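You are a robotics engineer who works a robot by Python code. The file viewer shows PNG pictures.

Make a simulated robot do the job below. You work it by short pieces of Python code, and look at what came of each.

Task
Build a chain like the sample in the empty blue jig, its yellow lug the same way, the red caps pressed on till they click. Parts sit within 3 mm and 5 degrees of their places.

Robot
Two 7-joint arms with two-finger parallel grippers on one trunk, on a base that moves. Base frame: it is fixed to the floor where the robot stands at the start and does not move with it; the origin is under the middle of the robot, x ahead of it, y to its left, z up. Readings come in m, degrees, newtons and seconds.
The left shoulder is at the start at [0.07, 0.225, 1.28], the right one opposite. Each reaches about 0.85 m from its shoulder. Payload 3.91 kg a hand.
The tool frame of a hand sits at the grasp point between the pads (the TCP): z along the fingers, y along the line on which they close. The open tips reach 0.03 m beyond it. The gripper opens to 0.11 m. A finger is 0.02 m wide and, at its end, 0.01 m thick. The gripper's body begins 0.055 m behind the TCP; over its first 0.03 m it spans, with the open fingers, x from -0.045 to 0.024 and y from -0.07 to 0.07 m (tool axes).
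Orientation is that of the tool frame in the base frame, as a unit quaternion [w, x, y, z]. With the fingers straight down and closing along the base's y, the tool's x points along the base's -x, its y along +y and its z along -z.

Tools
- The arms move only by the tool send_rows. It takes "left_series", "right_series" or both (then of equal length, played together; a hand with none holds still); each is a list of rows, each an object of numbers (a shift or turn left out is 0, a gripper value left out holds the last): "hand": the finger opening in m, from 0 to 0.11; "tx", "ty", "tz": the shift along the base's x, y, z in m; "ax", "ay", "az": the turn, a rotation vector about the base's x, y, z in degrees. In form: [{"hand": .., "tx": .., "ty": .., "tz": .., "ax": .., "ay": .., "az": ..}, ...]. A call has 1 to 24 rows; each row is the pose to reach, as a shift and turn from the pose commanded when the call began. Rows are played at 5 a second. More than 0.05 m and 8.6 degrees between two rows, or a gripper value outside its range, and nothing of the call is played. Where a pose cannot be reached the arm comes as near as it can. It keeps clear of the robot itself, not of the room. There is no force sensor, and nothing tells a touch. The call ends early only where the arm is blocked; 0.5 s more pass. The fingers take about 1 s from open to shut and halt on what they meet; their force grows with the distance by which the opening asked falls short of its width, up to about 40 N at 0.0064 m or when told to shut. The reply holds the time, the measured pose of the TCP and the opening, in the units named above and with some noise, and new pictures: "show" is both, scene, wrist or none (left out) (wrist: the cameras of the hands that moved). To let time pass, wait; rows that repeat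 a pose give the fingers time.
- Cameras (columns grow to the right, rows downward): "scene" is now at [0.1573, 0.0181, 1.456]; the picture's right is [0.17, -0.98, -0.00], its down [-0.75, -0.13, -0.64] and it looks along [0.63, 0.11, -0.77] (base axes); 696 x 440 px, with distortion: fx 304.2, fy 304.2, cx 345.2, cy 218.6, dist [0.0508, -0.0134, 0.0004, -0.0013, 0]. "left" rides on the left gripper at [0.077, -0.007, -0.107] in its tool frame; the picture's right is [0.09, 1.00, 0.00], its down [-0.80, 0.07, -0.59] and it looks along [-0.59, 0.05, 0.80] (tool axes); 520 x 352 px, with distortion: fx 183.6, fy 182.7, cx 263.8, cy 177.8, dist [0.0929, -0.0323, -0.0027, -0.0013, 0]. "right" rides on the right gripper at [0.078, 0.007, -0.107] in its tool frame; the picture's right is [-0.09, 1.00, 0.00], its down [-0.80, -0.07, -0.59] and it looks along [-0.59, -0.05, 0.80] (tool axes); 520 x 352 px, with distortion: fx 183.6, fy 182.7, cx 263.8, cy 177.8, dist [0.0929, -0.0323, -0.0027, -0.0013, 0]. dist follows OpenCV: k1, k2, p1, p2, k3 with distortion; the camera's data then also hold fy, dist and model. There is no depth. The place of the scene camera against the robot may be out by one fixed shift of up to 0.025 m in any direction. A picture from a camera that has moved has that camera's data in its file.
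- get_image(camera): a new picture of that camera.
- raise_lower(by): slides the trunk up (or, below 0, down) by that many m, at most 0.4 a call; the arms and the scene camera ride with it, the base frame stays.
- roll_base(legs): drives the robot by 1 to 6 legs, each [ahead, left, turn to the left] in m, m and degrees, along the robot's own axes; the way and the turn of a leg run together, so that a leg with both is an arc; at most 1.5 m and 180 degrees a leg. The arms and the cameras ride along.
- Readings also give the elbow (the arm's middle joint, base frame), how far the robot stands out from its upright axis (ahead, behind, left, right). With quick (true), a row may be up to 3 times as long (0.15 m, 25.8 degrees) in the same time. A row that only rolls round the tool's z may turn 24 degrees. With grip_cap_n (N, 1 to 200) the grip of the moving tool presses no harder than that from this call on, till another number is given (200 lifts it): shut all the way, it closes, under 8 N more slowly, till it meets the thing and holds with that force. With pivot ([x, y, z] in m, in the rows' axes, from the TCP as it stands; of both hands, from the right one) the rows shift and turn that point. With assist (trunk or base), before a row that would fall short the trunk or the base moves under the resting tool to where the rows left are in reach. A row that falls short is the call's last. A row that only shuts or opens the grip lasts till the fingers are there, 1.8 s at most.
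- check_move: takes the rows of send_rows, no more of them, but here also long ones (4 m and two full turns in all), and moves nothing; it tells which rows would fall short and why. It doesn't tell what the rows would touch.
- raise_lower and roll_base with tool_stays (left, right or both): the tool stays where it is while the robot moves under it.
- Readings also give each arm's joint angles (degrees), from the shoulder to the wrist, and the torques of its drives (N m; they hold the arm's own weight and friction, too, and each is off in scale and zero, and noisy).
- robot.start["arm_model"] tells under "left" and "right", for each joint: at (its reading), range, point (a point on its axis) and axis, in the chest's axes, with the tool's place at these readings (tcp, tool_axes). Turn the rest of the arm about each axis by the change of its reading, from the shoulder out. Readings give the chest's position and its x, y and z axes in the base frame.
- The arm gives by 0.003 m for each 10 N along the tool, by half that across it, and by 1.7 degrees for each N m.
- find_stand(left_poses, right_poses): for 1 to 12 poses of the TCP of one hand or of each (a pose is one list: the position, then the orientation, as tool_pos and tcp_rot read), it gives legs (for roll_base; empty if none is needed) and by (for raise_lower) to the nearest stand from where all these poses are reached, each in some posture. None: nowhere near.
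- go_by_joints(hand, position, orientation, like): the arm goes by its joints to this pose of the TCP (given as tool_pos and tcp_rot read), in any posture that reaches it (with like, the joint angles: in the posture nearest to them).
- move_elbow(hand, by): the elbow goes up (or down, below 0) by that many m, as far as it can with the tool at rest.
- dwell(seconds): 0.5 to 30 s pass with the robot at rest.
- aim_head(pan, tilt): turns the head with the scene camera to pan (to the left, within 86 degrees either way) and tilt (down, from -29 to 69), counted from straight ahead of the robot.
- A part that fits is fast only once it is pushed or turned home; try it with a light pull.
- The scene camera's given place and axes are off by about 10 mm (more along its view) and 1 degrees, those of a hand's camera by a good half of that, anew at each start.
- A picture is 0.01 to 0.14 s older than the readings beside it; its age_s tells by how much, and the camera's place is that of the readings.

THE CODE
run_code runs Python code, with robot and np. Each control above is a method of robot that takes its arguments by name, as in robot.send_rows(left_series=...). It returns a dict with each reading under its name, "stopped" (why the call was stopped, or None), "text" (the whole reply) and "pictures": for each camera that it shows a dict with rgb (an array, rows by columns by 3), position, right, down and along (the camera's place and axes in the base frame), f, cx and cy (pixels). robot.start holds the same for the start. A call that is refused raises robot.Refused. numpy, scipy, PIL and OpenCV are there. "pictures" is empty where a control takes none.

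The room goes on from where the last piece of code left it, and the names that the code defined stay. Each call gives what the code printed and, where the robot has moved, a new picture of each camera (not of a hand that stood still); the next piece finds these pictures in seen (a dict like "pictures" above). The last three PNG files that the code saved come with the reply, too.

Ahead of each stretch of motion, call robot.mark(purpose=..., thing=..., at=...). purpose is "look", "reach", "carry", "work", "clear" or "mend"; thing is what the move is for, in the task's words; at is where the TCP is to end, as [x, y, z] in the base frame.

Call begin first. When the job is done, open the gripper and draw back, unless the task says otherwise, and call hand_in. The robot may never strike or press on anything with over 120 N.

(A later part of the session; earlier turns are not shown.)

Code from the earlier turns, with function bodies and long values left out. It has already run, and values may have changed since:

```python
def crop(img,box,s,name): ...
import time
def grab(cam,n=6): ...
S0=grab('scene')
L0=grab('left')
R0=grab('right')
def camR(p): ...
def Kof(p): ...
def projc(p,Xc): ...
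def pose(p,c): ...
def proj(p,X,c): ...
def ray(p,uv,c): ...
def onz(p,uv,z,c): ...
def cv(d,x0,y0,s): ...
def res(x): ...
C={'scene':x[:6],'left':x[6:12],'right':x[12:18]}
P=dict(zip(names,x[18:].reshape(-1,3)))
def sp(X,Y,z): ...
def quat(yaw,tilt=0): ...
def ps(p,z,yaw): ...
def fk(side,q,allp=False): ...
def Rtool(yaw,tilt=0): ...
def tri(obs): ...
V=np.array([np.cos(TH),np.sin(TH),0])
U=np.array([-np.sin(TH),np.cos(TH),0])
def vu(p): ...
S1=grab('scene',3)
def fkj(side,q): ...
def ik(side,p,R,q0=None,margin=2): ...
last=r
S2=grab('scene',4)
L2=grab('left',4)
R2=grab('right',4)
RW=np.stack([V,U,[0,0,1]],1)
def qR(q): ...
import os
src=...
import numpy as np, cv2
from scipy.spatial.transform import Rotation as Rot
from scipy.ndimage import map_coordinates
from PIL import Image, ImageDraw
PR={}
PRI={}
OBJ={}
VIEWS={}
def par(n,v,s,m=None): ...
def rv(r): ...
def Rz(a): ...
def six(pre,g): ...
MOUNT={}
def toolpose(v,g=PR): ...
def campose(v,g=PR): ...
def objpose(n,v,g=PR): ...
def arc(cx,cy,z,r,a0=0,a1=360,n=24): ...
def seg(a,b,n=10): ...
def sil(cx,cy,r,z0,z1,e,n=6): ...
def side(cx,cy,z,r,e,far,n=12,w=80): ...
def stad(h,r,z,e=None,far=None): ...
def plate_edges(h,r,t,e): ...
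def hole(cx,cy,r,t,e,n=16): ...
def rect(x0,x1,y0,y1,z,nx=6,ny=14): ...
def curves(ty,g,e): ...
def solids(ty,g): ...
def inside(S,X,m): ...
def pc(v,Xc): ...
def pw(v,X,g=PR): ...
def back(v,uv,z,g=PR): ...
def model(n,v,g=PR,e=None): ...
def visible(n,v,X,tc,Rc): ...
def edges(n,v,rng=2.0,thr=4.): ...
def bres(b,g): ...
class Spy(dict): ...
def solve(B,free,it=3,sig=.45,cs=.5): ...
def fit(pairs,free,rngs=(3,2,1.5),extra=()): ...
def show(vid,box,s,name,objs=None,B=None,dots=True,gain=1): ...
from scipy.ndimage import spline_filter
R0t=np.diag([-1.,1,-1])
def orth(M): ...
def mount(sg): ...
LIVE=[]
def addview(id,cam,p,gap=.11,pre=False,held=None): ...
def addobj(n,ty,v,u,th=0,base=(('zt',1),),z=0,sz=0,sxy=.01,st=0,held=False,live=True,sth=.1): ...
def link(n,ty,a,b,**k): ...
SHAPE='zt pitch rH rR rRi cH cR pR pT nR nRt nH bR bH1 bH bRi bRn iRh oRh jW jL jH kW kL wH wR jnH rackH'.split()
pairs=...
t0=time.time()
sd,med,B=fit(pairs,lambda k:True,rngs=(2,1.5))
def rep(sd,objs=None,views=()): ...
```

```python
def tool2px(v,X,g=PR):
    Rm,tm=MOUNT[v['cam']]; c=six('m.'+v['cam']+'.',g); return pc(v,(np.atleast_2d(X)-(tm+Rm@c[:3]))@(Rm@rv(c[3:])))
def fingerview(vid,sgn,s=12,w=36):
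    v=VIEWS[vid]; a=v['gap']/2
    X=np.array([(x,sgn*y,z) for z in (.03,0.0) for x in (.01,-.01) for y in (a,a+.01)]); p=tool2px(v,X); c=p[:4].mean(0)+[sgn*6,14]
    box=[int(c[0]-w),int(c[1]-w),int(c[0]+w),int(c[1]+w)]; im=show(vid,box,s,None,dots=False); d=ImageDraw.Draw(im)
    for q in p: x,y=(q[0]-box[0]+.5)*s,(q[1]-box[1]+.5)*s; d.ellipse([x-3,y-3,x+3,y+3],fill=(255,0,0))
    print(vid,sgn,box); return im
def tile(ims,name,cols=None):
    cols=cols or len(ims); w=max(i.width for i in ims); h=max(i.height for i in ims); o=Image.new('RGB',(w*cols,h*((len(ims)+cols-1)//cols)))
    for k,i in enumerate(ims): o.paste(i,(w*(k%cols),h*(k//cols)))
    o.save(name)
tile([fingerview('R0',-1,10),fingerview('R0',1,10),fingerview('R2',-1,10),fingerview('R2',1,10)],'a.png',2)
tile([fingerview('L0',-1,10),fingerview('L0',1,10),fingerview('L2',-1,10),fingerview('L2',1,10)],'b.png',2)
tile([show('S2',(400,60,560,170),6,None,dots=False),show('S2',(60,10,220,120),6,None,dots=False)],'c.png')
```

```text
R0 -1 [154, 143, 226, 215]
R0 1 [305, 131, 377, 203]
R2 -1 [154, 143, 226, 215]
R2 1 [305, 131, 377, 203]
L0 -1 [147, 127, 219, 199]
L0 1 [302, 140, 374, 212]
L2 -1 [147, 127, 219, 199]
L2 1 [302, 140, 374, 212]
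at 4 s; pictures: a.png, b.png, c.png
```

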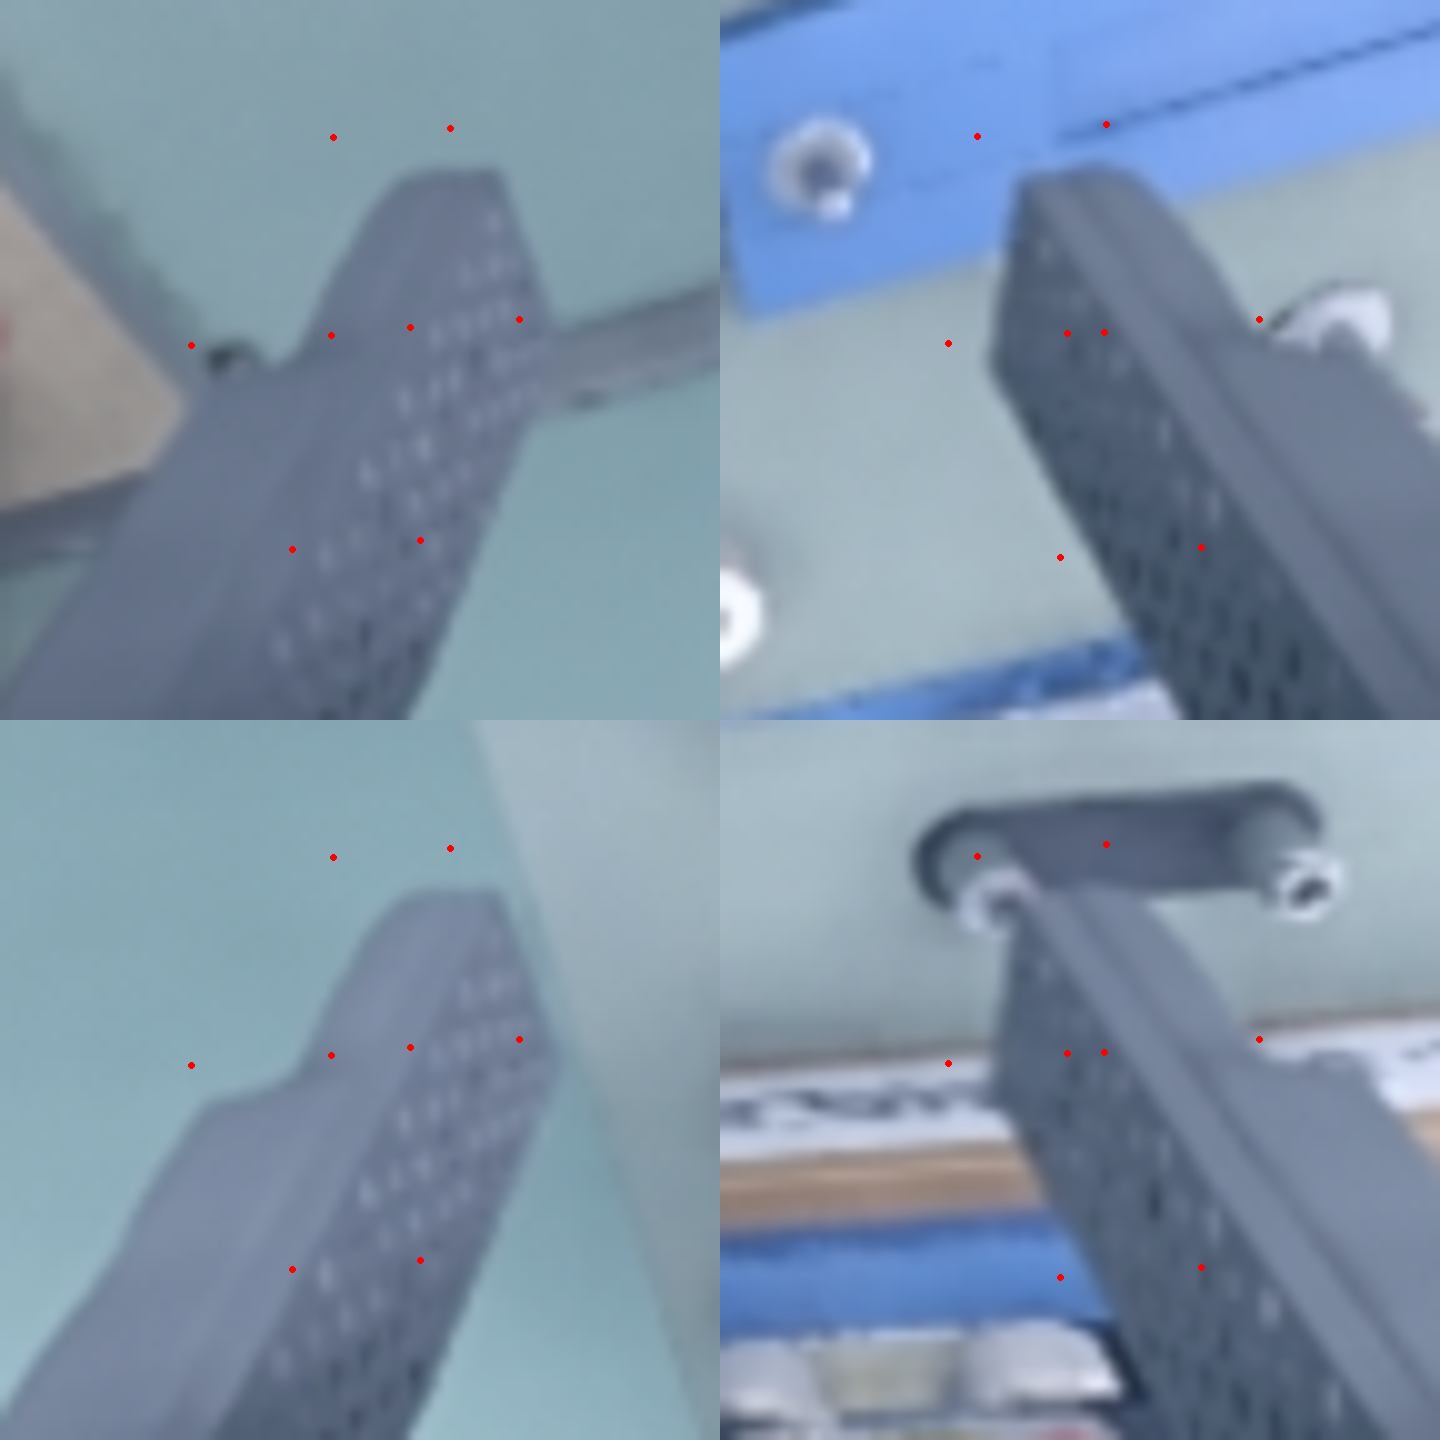

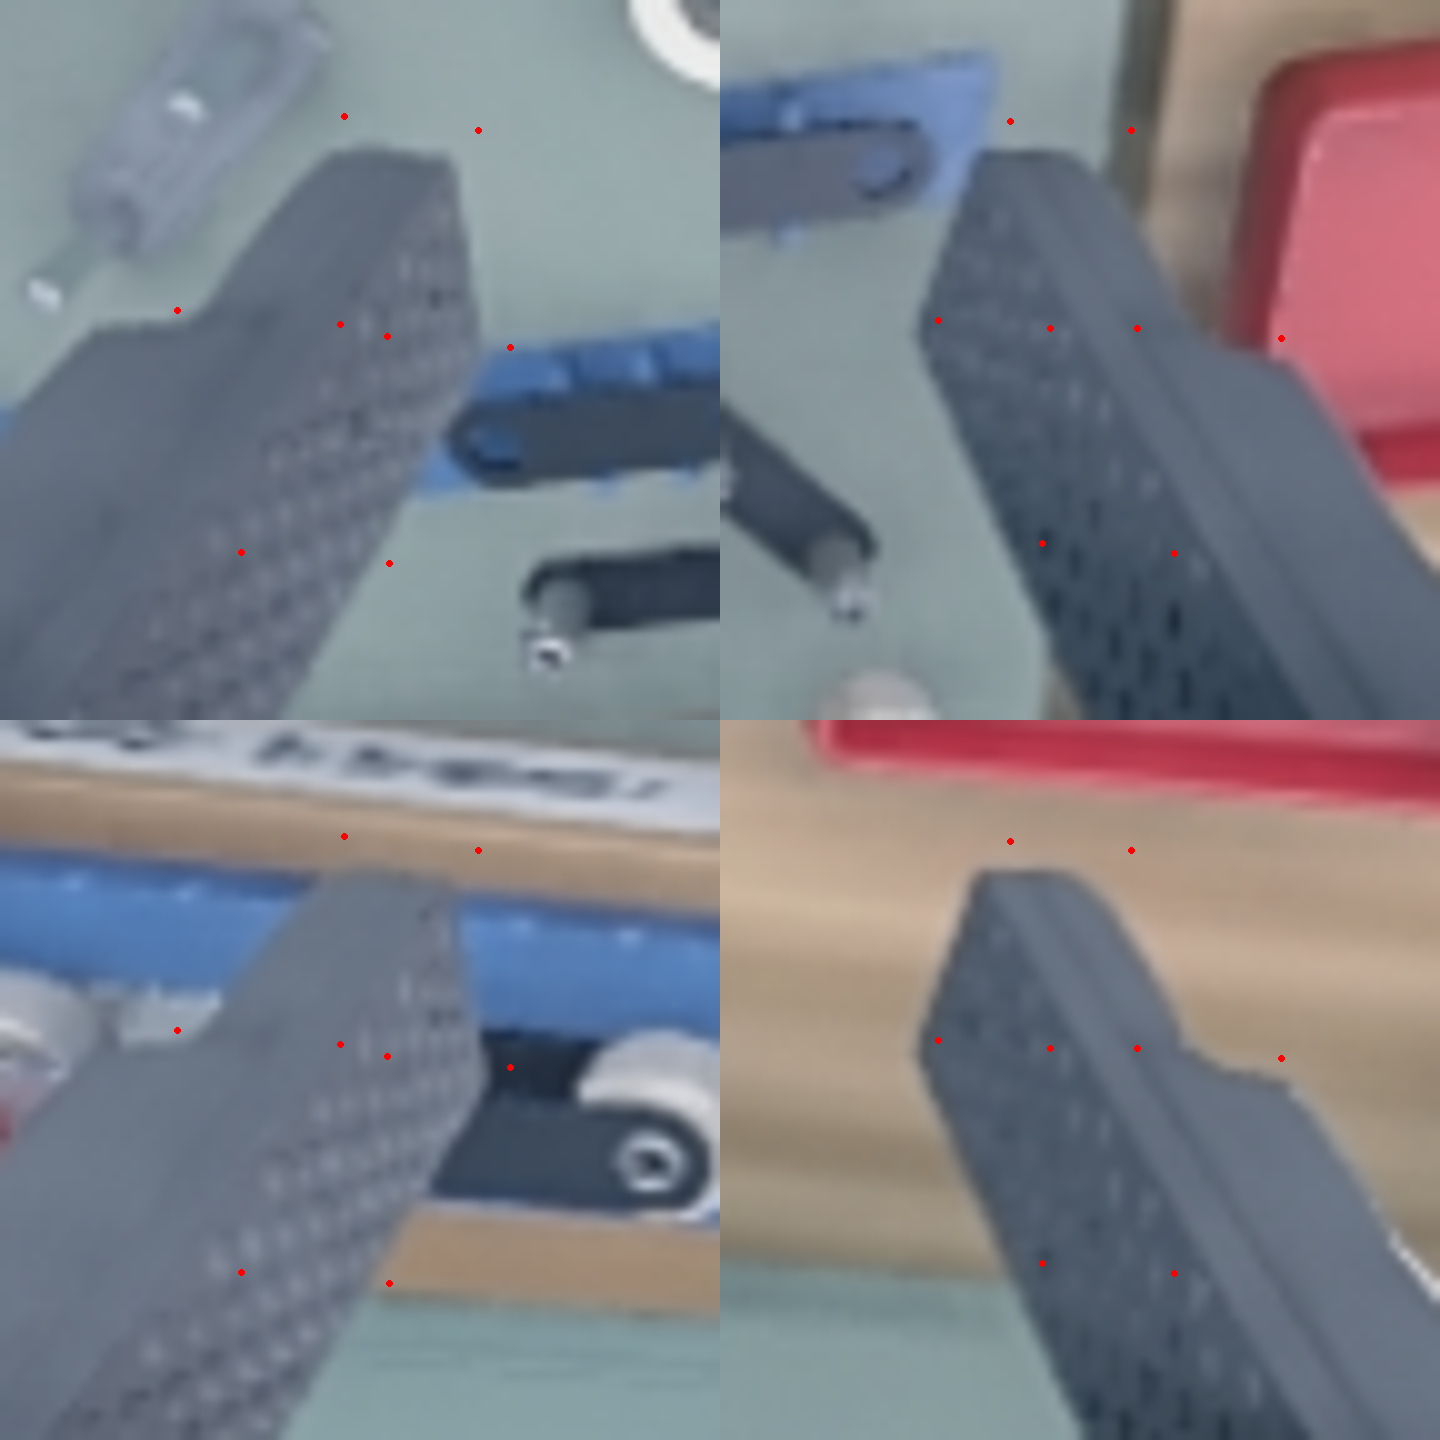

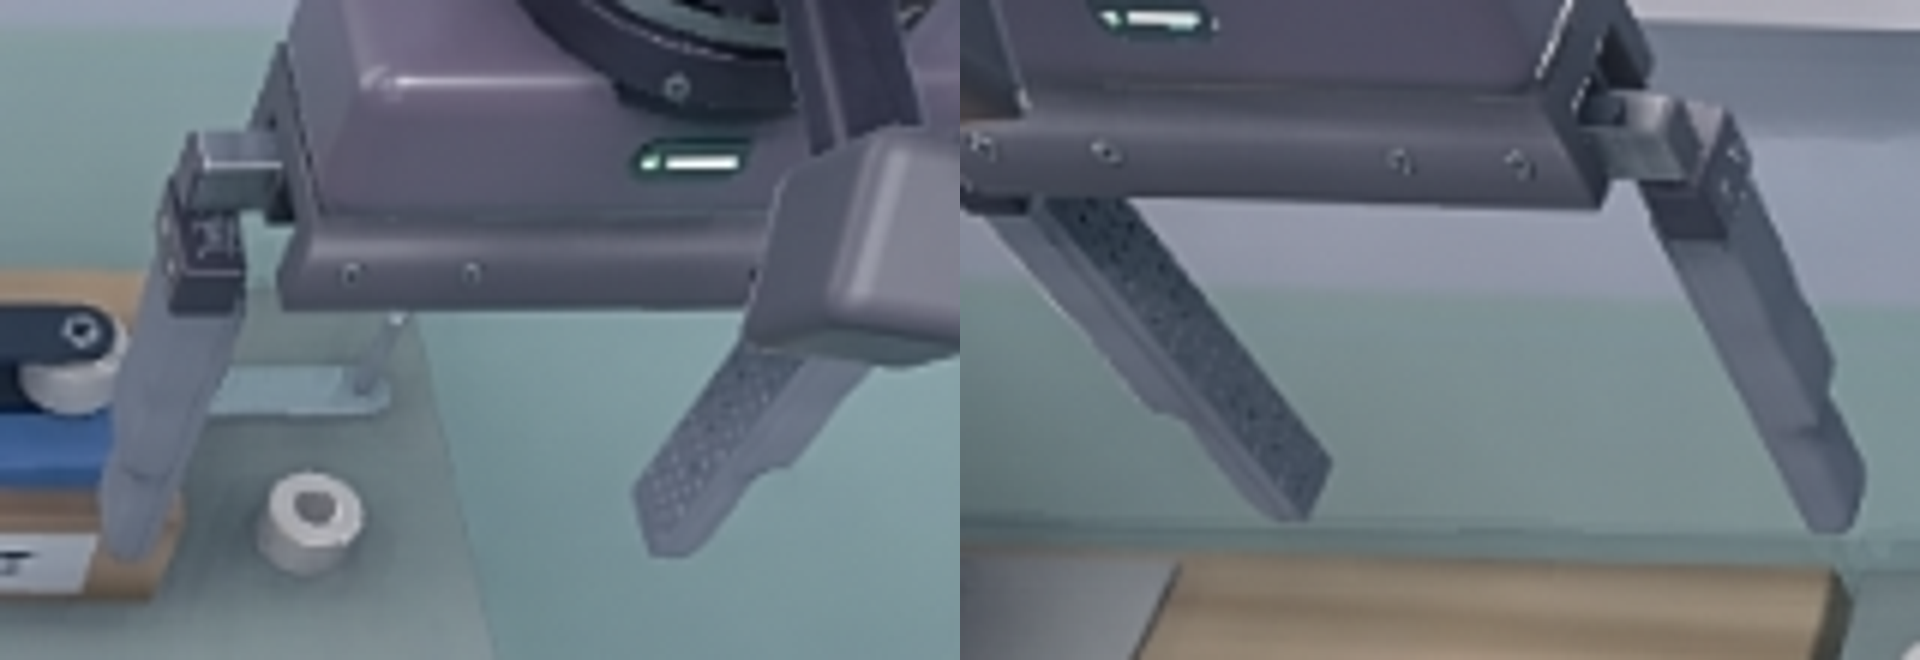

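```python
par('fw',.0095,.0007); par('fz',.03,.0004); par('fy',.055,.0004)
FT={'right':np.array([(203.5,159.5),(209.5,177.0),(334.3,148.3),(331.5,167.7)]),'left':np.array([(191.7,142.5),(195.1,162.7),(327.5,154.5),(321.2,173.0)])}
def ftres(cam,vid):
    def fn(g):
        X=np.array([(x*g['fw'],s*g['fy'],g['fz']) for s in (-1,1) for x in (1,-1)]); return (tool2px(VIEWS[vid],X,g)-FT[cam]).ravel()
    return dict(fn=fn,w=np.ones(8)*1.5,cs=50)
EXTRA=[ftres('right','R0'),ftres('left','L0')]
sd,med=solve(B+EXTRA,lambda k:True,it=6)
sd,med,B=fit(pairs,lambda k:True,rngs=(1.5,),extra=EXTRA); print(med); rep(sd,objs=['jig','g1','g2','rE'],views=VIEWS)
print([PR[k] for k in('fw','fz','fy')],[e['fn'](PR).round(2) for e in EXTRA])
# ---- motion helper (table frame) ----
CMD={}
for s in ('left','right'):
    v=VIEWS[s[0].upper()+'2']; CMD[s]=[v['tt'].copy(),v['Rt'].copy(),.11]
    print(s,CMD[s][0],Rot.from_matrix(CMD[s][1]@R0t).as_rotvec(degrees=True))
def rows_for(side,wps,step=.04,astep=8.0,ease=True):
    # wps: list of (pos, R, hand); rounded path through them, rows relative to the commanded pose
    p0,Rr,h0=CMD[side]; K=[(p0,Rr,h0)]
    for w in wps: K.append((np.array(w[0],float),K[-1][1] if w[1] is None else w[1],K[-1][2] if w[2] is None else w[2]))
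    out=[]
    for i,(a,b) in enumerate(zip(K[:-1],K[1:])):
        st=wps[i][3] if len(wps[i])>3 else step
        r=Rot.from_matrix(b[1]@a[1].T).as_rotvec(); ang=np.degrees(np.linalg.norm(r))
        roll=ang>1 and abs(r@a[1][:,2])/np.linalg.norm(r)>.99995
        n=max(1,int(np.ceil(max(np.linalg.norm(b[0]-a[0])/st,ang/astep)-1e-6)))
        for k in range(1,n+1):
            f=k/n; out.append((a[0]+f*(b[0]-a[0]),Rot.from_rotvec(r*f).as_matrix()@a[1],a[2]+f*(b[2]-a[2])))
    return out
def torows(side,seq):
    p0,Rr,h0=CMD[side]; rows=[]
    for p,R,h in seq:
        d=RW@(p-p0); a=RW@Rot.from_matrix(R@Rr.T).as_rotvec(degrees=True)
        rows.append(dict(tx=float(d[0]),ty=float(d[1]),tz=float(d[2]),ax=float(a[0]),ay=float(a[1]),az=float(a[2]),hand=float(np.clip(h,0,.11))))
    return rows
def check(side,wps,**k):
    return robot.check_move(**{side+'_series':torows(side,rows_for(side,wps,**k))})['text']
g2=six('g2.',PR)
for tilt in (0,6,10):
    print(tilt,check('right',[((g2[0]-.04,g2[1],1.03),Rtool(0,tilt),.09),((g2[0],g2[1],.96),None,None),((g2[0],g2[1],.895),None,None)]))
```

```text
0.1540438467568821
zt=846.63(1.11) pitch=63.05(0.07) rH=17.15(0.14) rR=17.93(0.04) rRi=7.75(0.04) cH=10.47(0.29) cR=7.86(0.05) pR=12.37(0.04) pT=2.31(0.13) nR=3.97(0.07) nRt=2.93(0.40) nH=40.56(0.57) bR=7.38(0.06) bH1=22.00(2.00) bH=26.91(0.15) bRi=3.35(0.07) bRn=3.25(0.12) iRh=5.68(0.07) oRh=3.45(0.06) jW=35.94(0.06) jL=180.00(0.21) jH=12.64(0.19) kW=13.56(0.08) kL=45.08(0.11) wH=0.49(0.21) wR=11.15(0.07) jnH=20.00(4.00) rackH=11.84(0.13)
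left [ 2.16 -2.53  0.46 -0.3   4.24 -6.01] [0.23 0.35 1.09 1.2  1.1  1.03]
right [-3.28 -6.46 -4.97 -1.9  -4.17  5.19] [0.24 0.33 1.11 1.   1.04 1.05]
scene [ 7.62  5.11  8.78 -7.01 16.22 -0.92] [0.65 0.54 1.13 0.86 1.04 1.08]
odo [np.float64(-0.89), np.float64(0.42), np.float64(0.26)]
jig [490.04 -41.38   0.  ] [ 0.    0.   -0.07] 0.61 0.34
g1 [ 602.98 -114.16    0.  ] [ 0.    0.   36.86] 0.64 0.3
g2 [ 907.67 -308.29    0.  ] [ 0.    0.   -1.55] 0.94 0.58
rE [895.43 235.01   0.  ] [0. 0. 0.] 0.83 0.48
S0 [-2.46  0.09  0.69  0.09  0.    0.04]
L0 [-0.   -0.09 -0.19 -0.19  0.37 -0.22]
R0 [ 0.36  0.34  0.01 -0.48  0.44 -0.69]
S1 [-0.36 -0.25  0.19 -0.56  0.02 -0.52]
S2 [ 0.29  0.33 -0.2   0.39  0.14  0.47]
L2 [-0.03  0.04  0.16  0.26 -0.34  0.29]
R2 [-0.26 -0.35  0.03  0.66 -0.43  0.58]
[np.float64(0.009406562515057917), np.float64(0.029968225572236044), np.float64(0.05493800095139498)] [array([-0.08, -0.04,  0.02,  0.06,  0.06,  0.1 , -0.11, -0.2 ]), array([ 0.11,  0.01, -0.1 ,  0.08,  0.15, -0.05, -0.11, -0.01])]
left [0.7102 0.205  1.1421] [-0.0446  0.2873  0.2167]
right [ 0.633  -0.2134  1.1278] [-0.0742  0.228   0.2505]
0 right hand would fall short: row 10, 11, 12 (row 10: joint 3 at its end (1 is at the shoulder); short by 0.006 m and 0.0 degrees; another posture of the arm reaches the last pose; with assist the robot looks for a place from which the rows are in reach)
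6 every row is in reach
10 every row is in reach
at 4 s; pictures: scene
```

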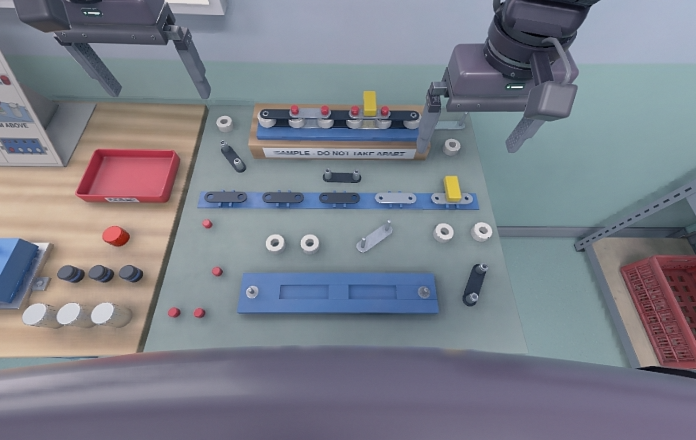

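```python
src2=r'''
def Rof(q): return (Rot.from_euler('z',q[3],degrees=True)*Rot.from_euler('x',q[5],degrees=True)*Rot.from_euler('y',180-q[4],degrees=True)).as_matrix()
def qof(R,t,yaw):
    a=Rot.from_matrix(Rz(-np.radians(yaw))@R@R0t).as_euler('ZXY',degrees=True); return np.r_[t,yaw+a[0],-a[2],a[1]]
def path(side,wps,v=.04,w=8.0,blend=.04,n=None,ease=True):
    K=[Q[side].copy()]
    for p in wps:
        k=K[-1].copy()
        for key,val in p.items(): k['v u z yaw tilt roll hand'.split().index(key)]=val
        K.append(k)
    K=np.array(K); D=[K[0]]
    for i in range(1,len(K)-1):
        a,b,c=K[i-1],K[i],K[i+1]; fa=min(.5,blend/max(np.linalg.norm((a-b)[:3]),1e-6)); fc=min(.5,blend/max(np.linalg.norm((c-b)[:3]),1e-6))
        A,Cc=b+(a-b)*fa,b+(c-b)*fc
        D+=[(1-t)**2*A+2*t*(1-t)*b+t*t*Cc for t in np.linspace(0,1,12)]
    D=np.array(D+[K[-1]]); dd=np.diff(D,axis=0)
    s=np.r_[0,np.cumsum(np.maximum(np.linalg.norm(dd[:,:3],axis=1)/v,np.linalg.norm(dd[:,3:6],axis=1)/w)+1e-9+abs(dd[:,6])*1e-3)]
    N=max(1,int(np.ceil(s[-1]+(1.0 if ease and s[-1]>1 else 0)))) if n is None else n
    wt=np.ones(N)
    if ease and N>=3: wt[0]=.6; wt[-1]=.4
    ss=np.cumsum(wt)/wt.sum()*s[-1]
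    return np.stack([np.interp(ss,s,D[:,j]) for j in range(7)],1)
def mkrows(side,S):
    q0=Q[side]; R0_=Rof(q0); rows=[]
    for q in S:
        d=RW@(q[:3]-q0[:3]); a=RW@Rot.from_matrix(Rof(q)@R0_.T).as_rotvec(degrees=True)
        rows.append(dict(tx=float(d[0]),ty=float(d[1]),tz=float(d[2]),ax=float(a[0]),ay=float(a[1]),az=float(a[2]),hand=float(np.clip(q[6],0,.11))))
    return rows
def chk(side,wps,**k):
    S=path(side,wps,**k)
    if len(S)>24: S=S[np.linspace(0,len(S)-1,24).round().astype(int)]
    return robot.check_move(**{side+'_series':mkrows(side,S)})['text']
HELD={'left':None,'right':None}; LAST={}; MEAS={}; CNT=[0]; LOG=[]
def play(side,S,cap=None,quiet=False):
    global last
    for i in range(0,len(S),24):
        kw={side+'_series':mkrows(side,S[i:i+24])}
        if cap: kw['grip_cap_n']=cap
        r=robot.send_rows(**kw); Q[side]=S[i:i+24][-1].copy(); last=r; LAST[side]=r
        extra=[l for l in r['text'].split('\n') if not l.startswith(('t:','left_','right_','trunk travel','robot x','stands out','chest','head pan'))]
        if extra: print(extra)
        if r['stopped']: print('STOPPED',r['stopped']); raise RuntimeError('stopped')
    m=qof(RW.T@qR(r[side+'_tcp_rot']),RW.T@np.array(r[side+'_tool_pos']),Q[side][3]); MEAS[side]=m
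    if not quiet: print('t',r['t'],'rows',len(S),'read-cmd',((m-Q[side][:6])*[1e3,1e3,1e3,1,1,1]).round(2),'gap',r[side+'_finger_gap'],'q',r[side+'_joint angles'],'tq',r[side+'_joint torques'],'chest z',r['chest position'][2])
    return r
def go(side,*wps,cap=None,quiet=False,**k): return play(side,path(side,wps,**k),cap,quiet)
def grabq(cam,n=3):
    ps=[robot.get_image(camera=cam)['pictures'][cam] for _ in range(n)]; o=dict(ps[-1])
    o['rgb']=np.clip(np.mean([p['rgb'].astype(float) for p in ps],0)+.5,0,255).astype(np.uint8); return o
def snap(side,n=3):
    CNT[0]+=1; id='%s%d'%(side[0],CNT[0]); p=grabq(side,n)
    v=addview(id,side,p,gap=last.get(side+'_finger_gap',.11),held=HELD.get(side))
    if side!='scene':
        m=qof(v['Rt'],v['tt'],Q[side][3]); v['q']=m; v['cmd']=Q[side].copy(); LOG.append((id,side,Q[side].copy(),m,MEAS.get(side),last[side+'_joint angles']))
        print(id,'pose',(m*[1e3,1e3,1e3,1,1,1]).round(2),'cam-cmd',((m-Q[side][:6])*[1e3,1e3,1e3,1,1,1]).round(2))
    return id
def mark(purpose,thing,p): robot.mark(purpose=purpose,thing=thing,at=[round(float(a),4) for a in RW@np.array(p[:3],float)])
def around(vid,X,w,h,s,name=None,**k):
    c=pw(VIEWS[vid],X).mean(0); return show(vid,(c[0]-w,c[1]-h,c[0]+w,c[1]+h),s,name,**k)
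def opos(n,vid='S2'): return objpose(n,VIEWS[vid])[1]
'''
open('mot.py','w').write(src2); exec(src2)
Q={s:np.r_[CMD[s][0],0.2,0,0,.11] for s in CMD}
print('sample base right edge', back(VIEWS['S2'],[(130+1203/4,40+415/4)],.887),back(VIEWS['S2'],[(130+1183/4,40+479/4)],.8466),back(VIEWS['R2'],[(100+645/4,718/4),(100+662/4,864/4)],.887))
W=[dict(v=g2[0]-.05,u=g2[1],z=1.02,yaw=-1.5,tilt=7,hand=.088),dict(v=g2[0]-.0045,z=.945,hand=.084)]
print(chk('right',W))
mark('reach','the far grey pin link',(g2[0],g2[1],.945))
go('right',*W); a=snap('right')
tile([around(a,opos('g2'),100,60,7,dots=False),around(a,opos('g2'),100,60,7)],'a.png',1)
```

```text
sample base right edge [[ 0.8145 -0.246   0.887 ]] [[ 0.8012 -0.2436  0.8466]] [[ 0.8062 -0.24    0.887 ]
 [ 0.9337 -0.2407  0.887 ]]
every row is in reach
["right joints allow a turn about the tool's z of: [70.0, -310.0]"]
t 7.4 rows 10 read-cmd [-3.45 -1.23  1.    0.3  -0.3   0.07] gap 0.084 q [93.3, 19.2, -124.4, 41.7, -62.2, 23.0, 120.9] tq [24.32, 1.82, 4.26, -3.37, 0.06, -0.2, 0.07] chest z 1.2817
r1 pose [ 900.2  -309.13  946.66   -1.13    6.88   -0.05] cam-cmd [-2.97 -0.84  1.66  0.37 -0.12 -0.05]
at 7 s; pictures: scene, right, a.png
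```

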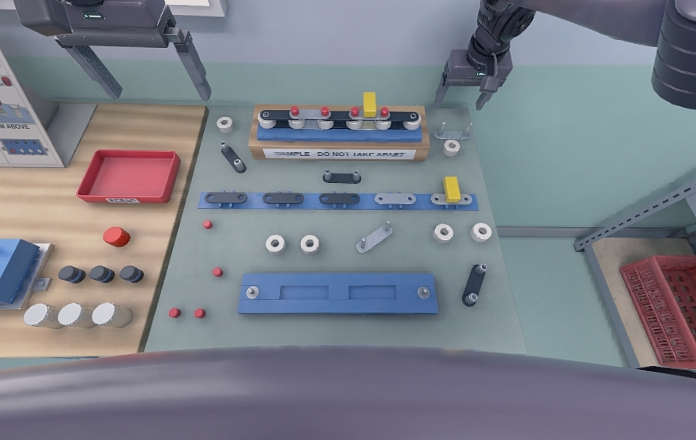

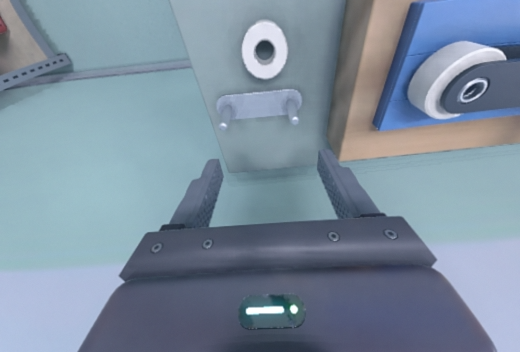

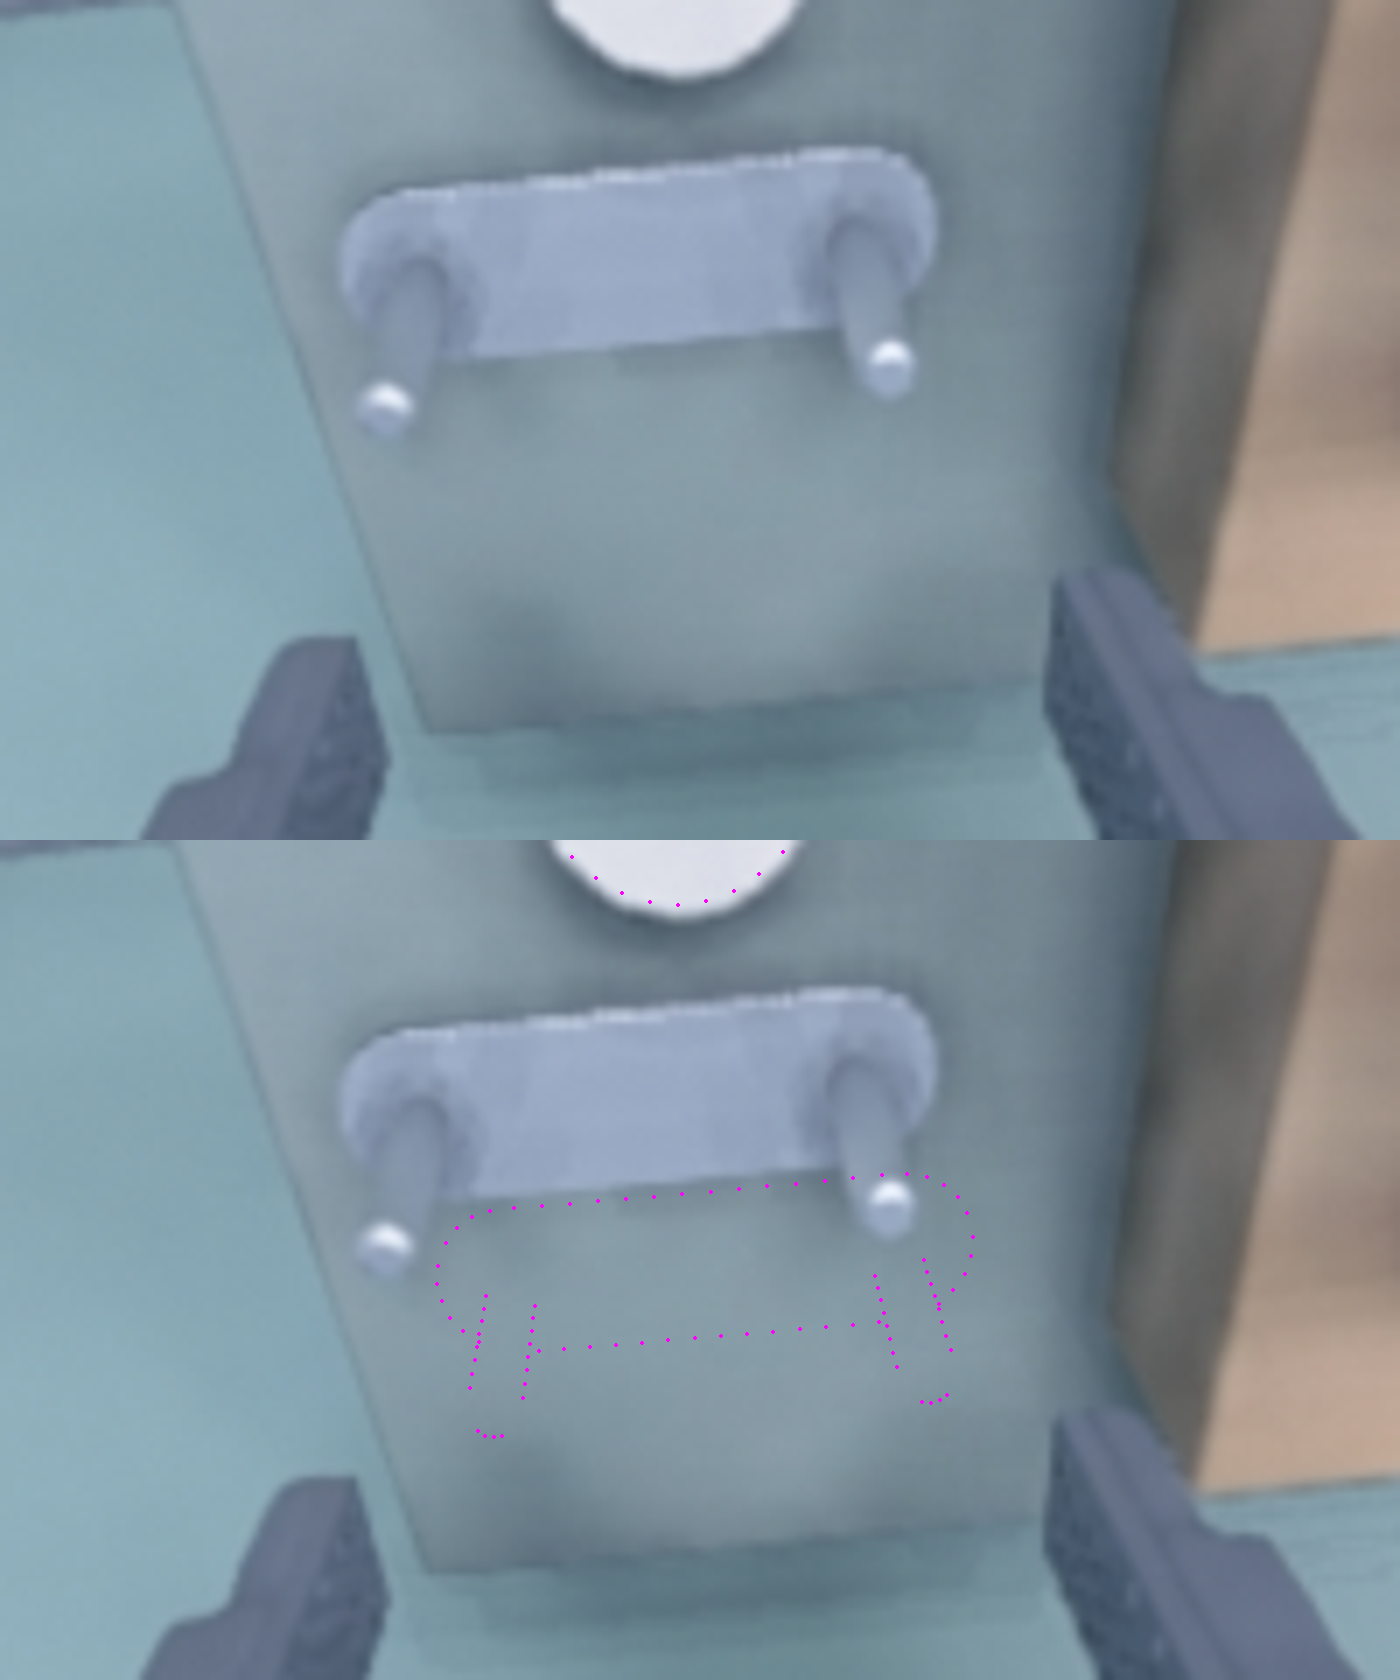

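```python
s3=snap('scene')
tile([show('S2',(190,85,510,245),5,None,dots=False),show(s3,(190,85,510,245),5,None,dots=False)],'a.png',1)
v=VIEWS[a]; c=pw(v,opos('g2'))[0]; x0,y0=int(round(c[0]-100)),int(round(c[1]-60))
tips=back(v,[(x0+890/7-.5,y0+375/7-.5),(x0+385/7-.5,y0+415/7-.5)],PR['zt']+PR['nH']); print(tips,np.linalg.norm(tips[0]-tips[1]))
show(a,(330,0,520,170),8,'b.png',dots=False)
```

```text
[[ 0.882  -0.2827  0.8872]
 [ 0.8798 -0.348   0.8872]] 0.06534715807753948
at 7 s; pictures: a.png, b.png
```

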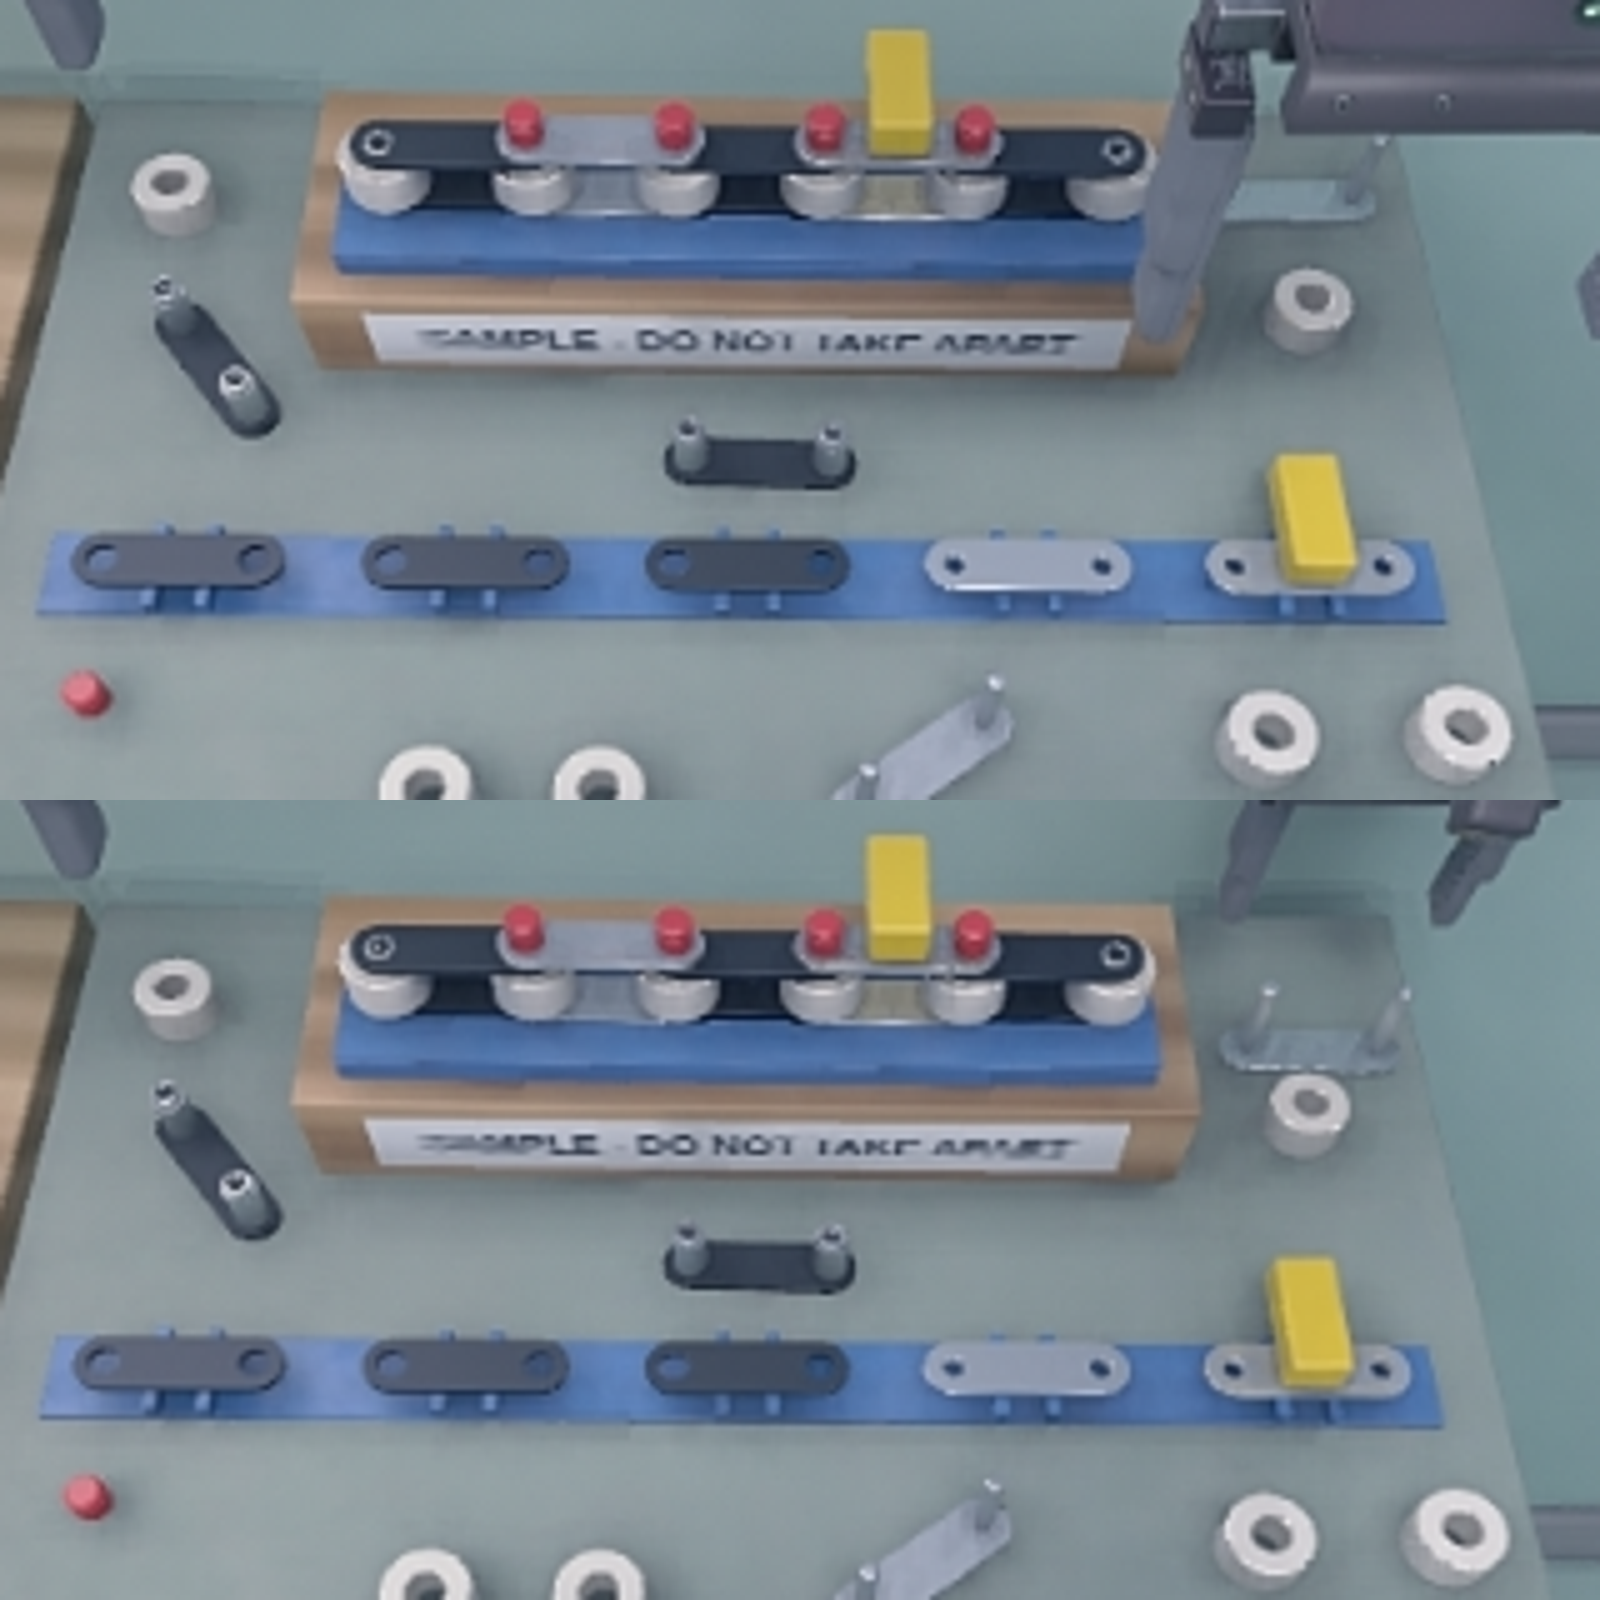

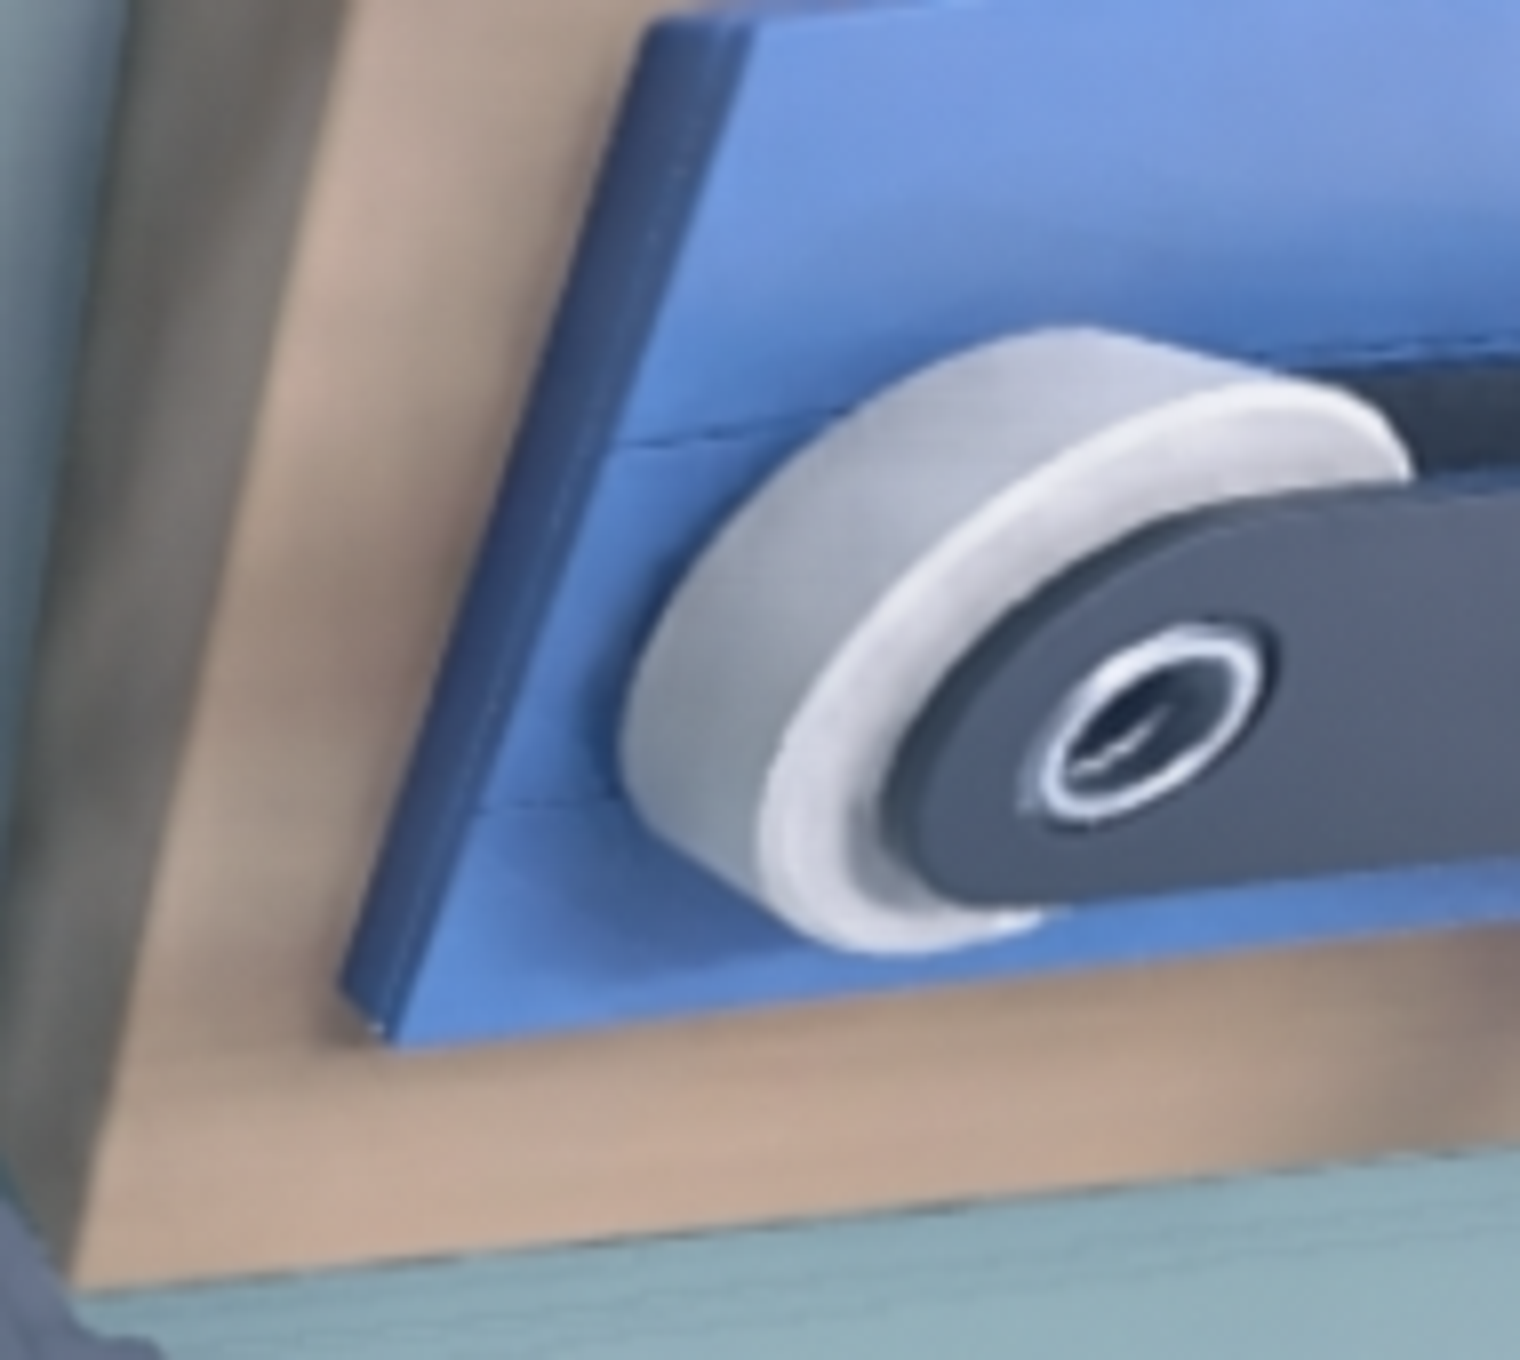

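```python
def setpose(n,v=None,u=None,th=None,z=None):
    for i,x in ((0,v),(1,u),(2,z),(5,th)):
        if x is not None: PR['%s.%d'%(n,i)]=float(x); PRI['%s.%d'%(n,i)]=(float(x),PRI['%s.%d'%(n,i)][1])
setpose('g2',.879,-.3155,np.radians(-2))
pairs=[p for p in pairs if p[1]!='g2']+[(s3,n) for n in LIVE]+[(a,'g2'),(a,'rF')]
PR['nR']=.0035; PR['nH']=.044; PR['pT']=.004
sd,med,_=fit([(a,'g2')],lambda k:k.startswith('g2.'),rngs=(5,3,2)); print(six('g2.',PR))
sd,med,_=fit([(s3,n) for n in LIVE],lambda k:k.startswith('v.'),rngs=(2,)); 
sd,med,B=fit(pairs,lambda k:True,rngs=(2.5,1.5),extra=EXTRA); print(med); rep(sd,objs=['jig','g1','g2','rF'],views=VIEWS)
show(a,(200,10,330,140),11,'a.png')
```

```text
[ 0.8793 -0.3151  0.      0.      0.     -0.0254]
0.15166886100474533
zt=847.51(1.05) pitch=63.05(0.06) rH=17.10(0.13) rR=17.94(0.03) rRi=7.80(0.04) cH=10.34(0.27) cR=7.88(0.05) pR=12.34(0.03) pT=2.48(0.12) nR=3.89(0.06) nRt=3.16(0.40) nH=39.93(0.70) bR=7.39(0.05) bH1=22.00(2.00) bH=26.87(0.14) bRi=3.34(0.06) bRn=3.15(0.10) iRh=5.87(0.06) oRh=3.46(0.06) jW=35.98(0.05) jL=179.96(0.18) jH=12.55(0.19) kW=13.54(0.07) kL=45.02(0.10) wH=0.52(0.20) wR=11.14(0.06) jnH=20.00(4.00) rackH=11.75(0.13)
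left [ 2.07 -2.56 -0.41 -1.21  4.88 -6.63] [0.23 0.35 1.05 1.13 0.99 0.94]
right [-3.35 -6.58 -5.56 -3.02 -3.76  4.6 ] [0.23 0.33 1.08 0.95 0.93 0.91]
scene [ 7.88  5.01  8.3  -6.4  15.53 -1.73] [0.57 0.49 1.08 0.75 0.86 0.89]
odo [np.float64(-0.79), np.float64(0.08), np.float64(0.53)]
jig [490.05 -41.65   0.  ] [0.   0.   0.01] 0.61 0.32
g1 [ 603.02 -114.36    0.  ] [ 0.    0.   36.81] 0.62 0.27
g2 [ 878.61 -315.24    0.  ] [ 0.    0.   -1.28] 0.76 0.32
rF [ 832.92 -304.17    0.  ] [0. 0. 0.] 0.72 0.3
S0 [-2.62 -0.01  0.71  0.28 -0.06 -0.14]
L0 [-0.06 -0.1  -0.14 -0.09  0.38 -0.27]
R0 [ 0.51  0.39  0.09 -0.37  0.48 -0.78]
S1 [-0.45 -0.29  0.19 -0.61  0.13 -0.73]
S2 [ 0.13  0.22 -0.07  0.1   0.1   0.45]
L2 [-0.03  0.03  0.2   0.12 -0.37  0.43]
R2 [-0.05 -0.37  0.31  0.54 -0.5   0.73]
r1 [-0.27 -0.05 -0.45 -0.02 -0.02  0.02]
s2 [ 0.24  0.17 -0.12  0.22 -0.01  0.46]
at 7 s; pictures: a.png
```

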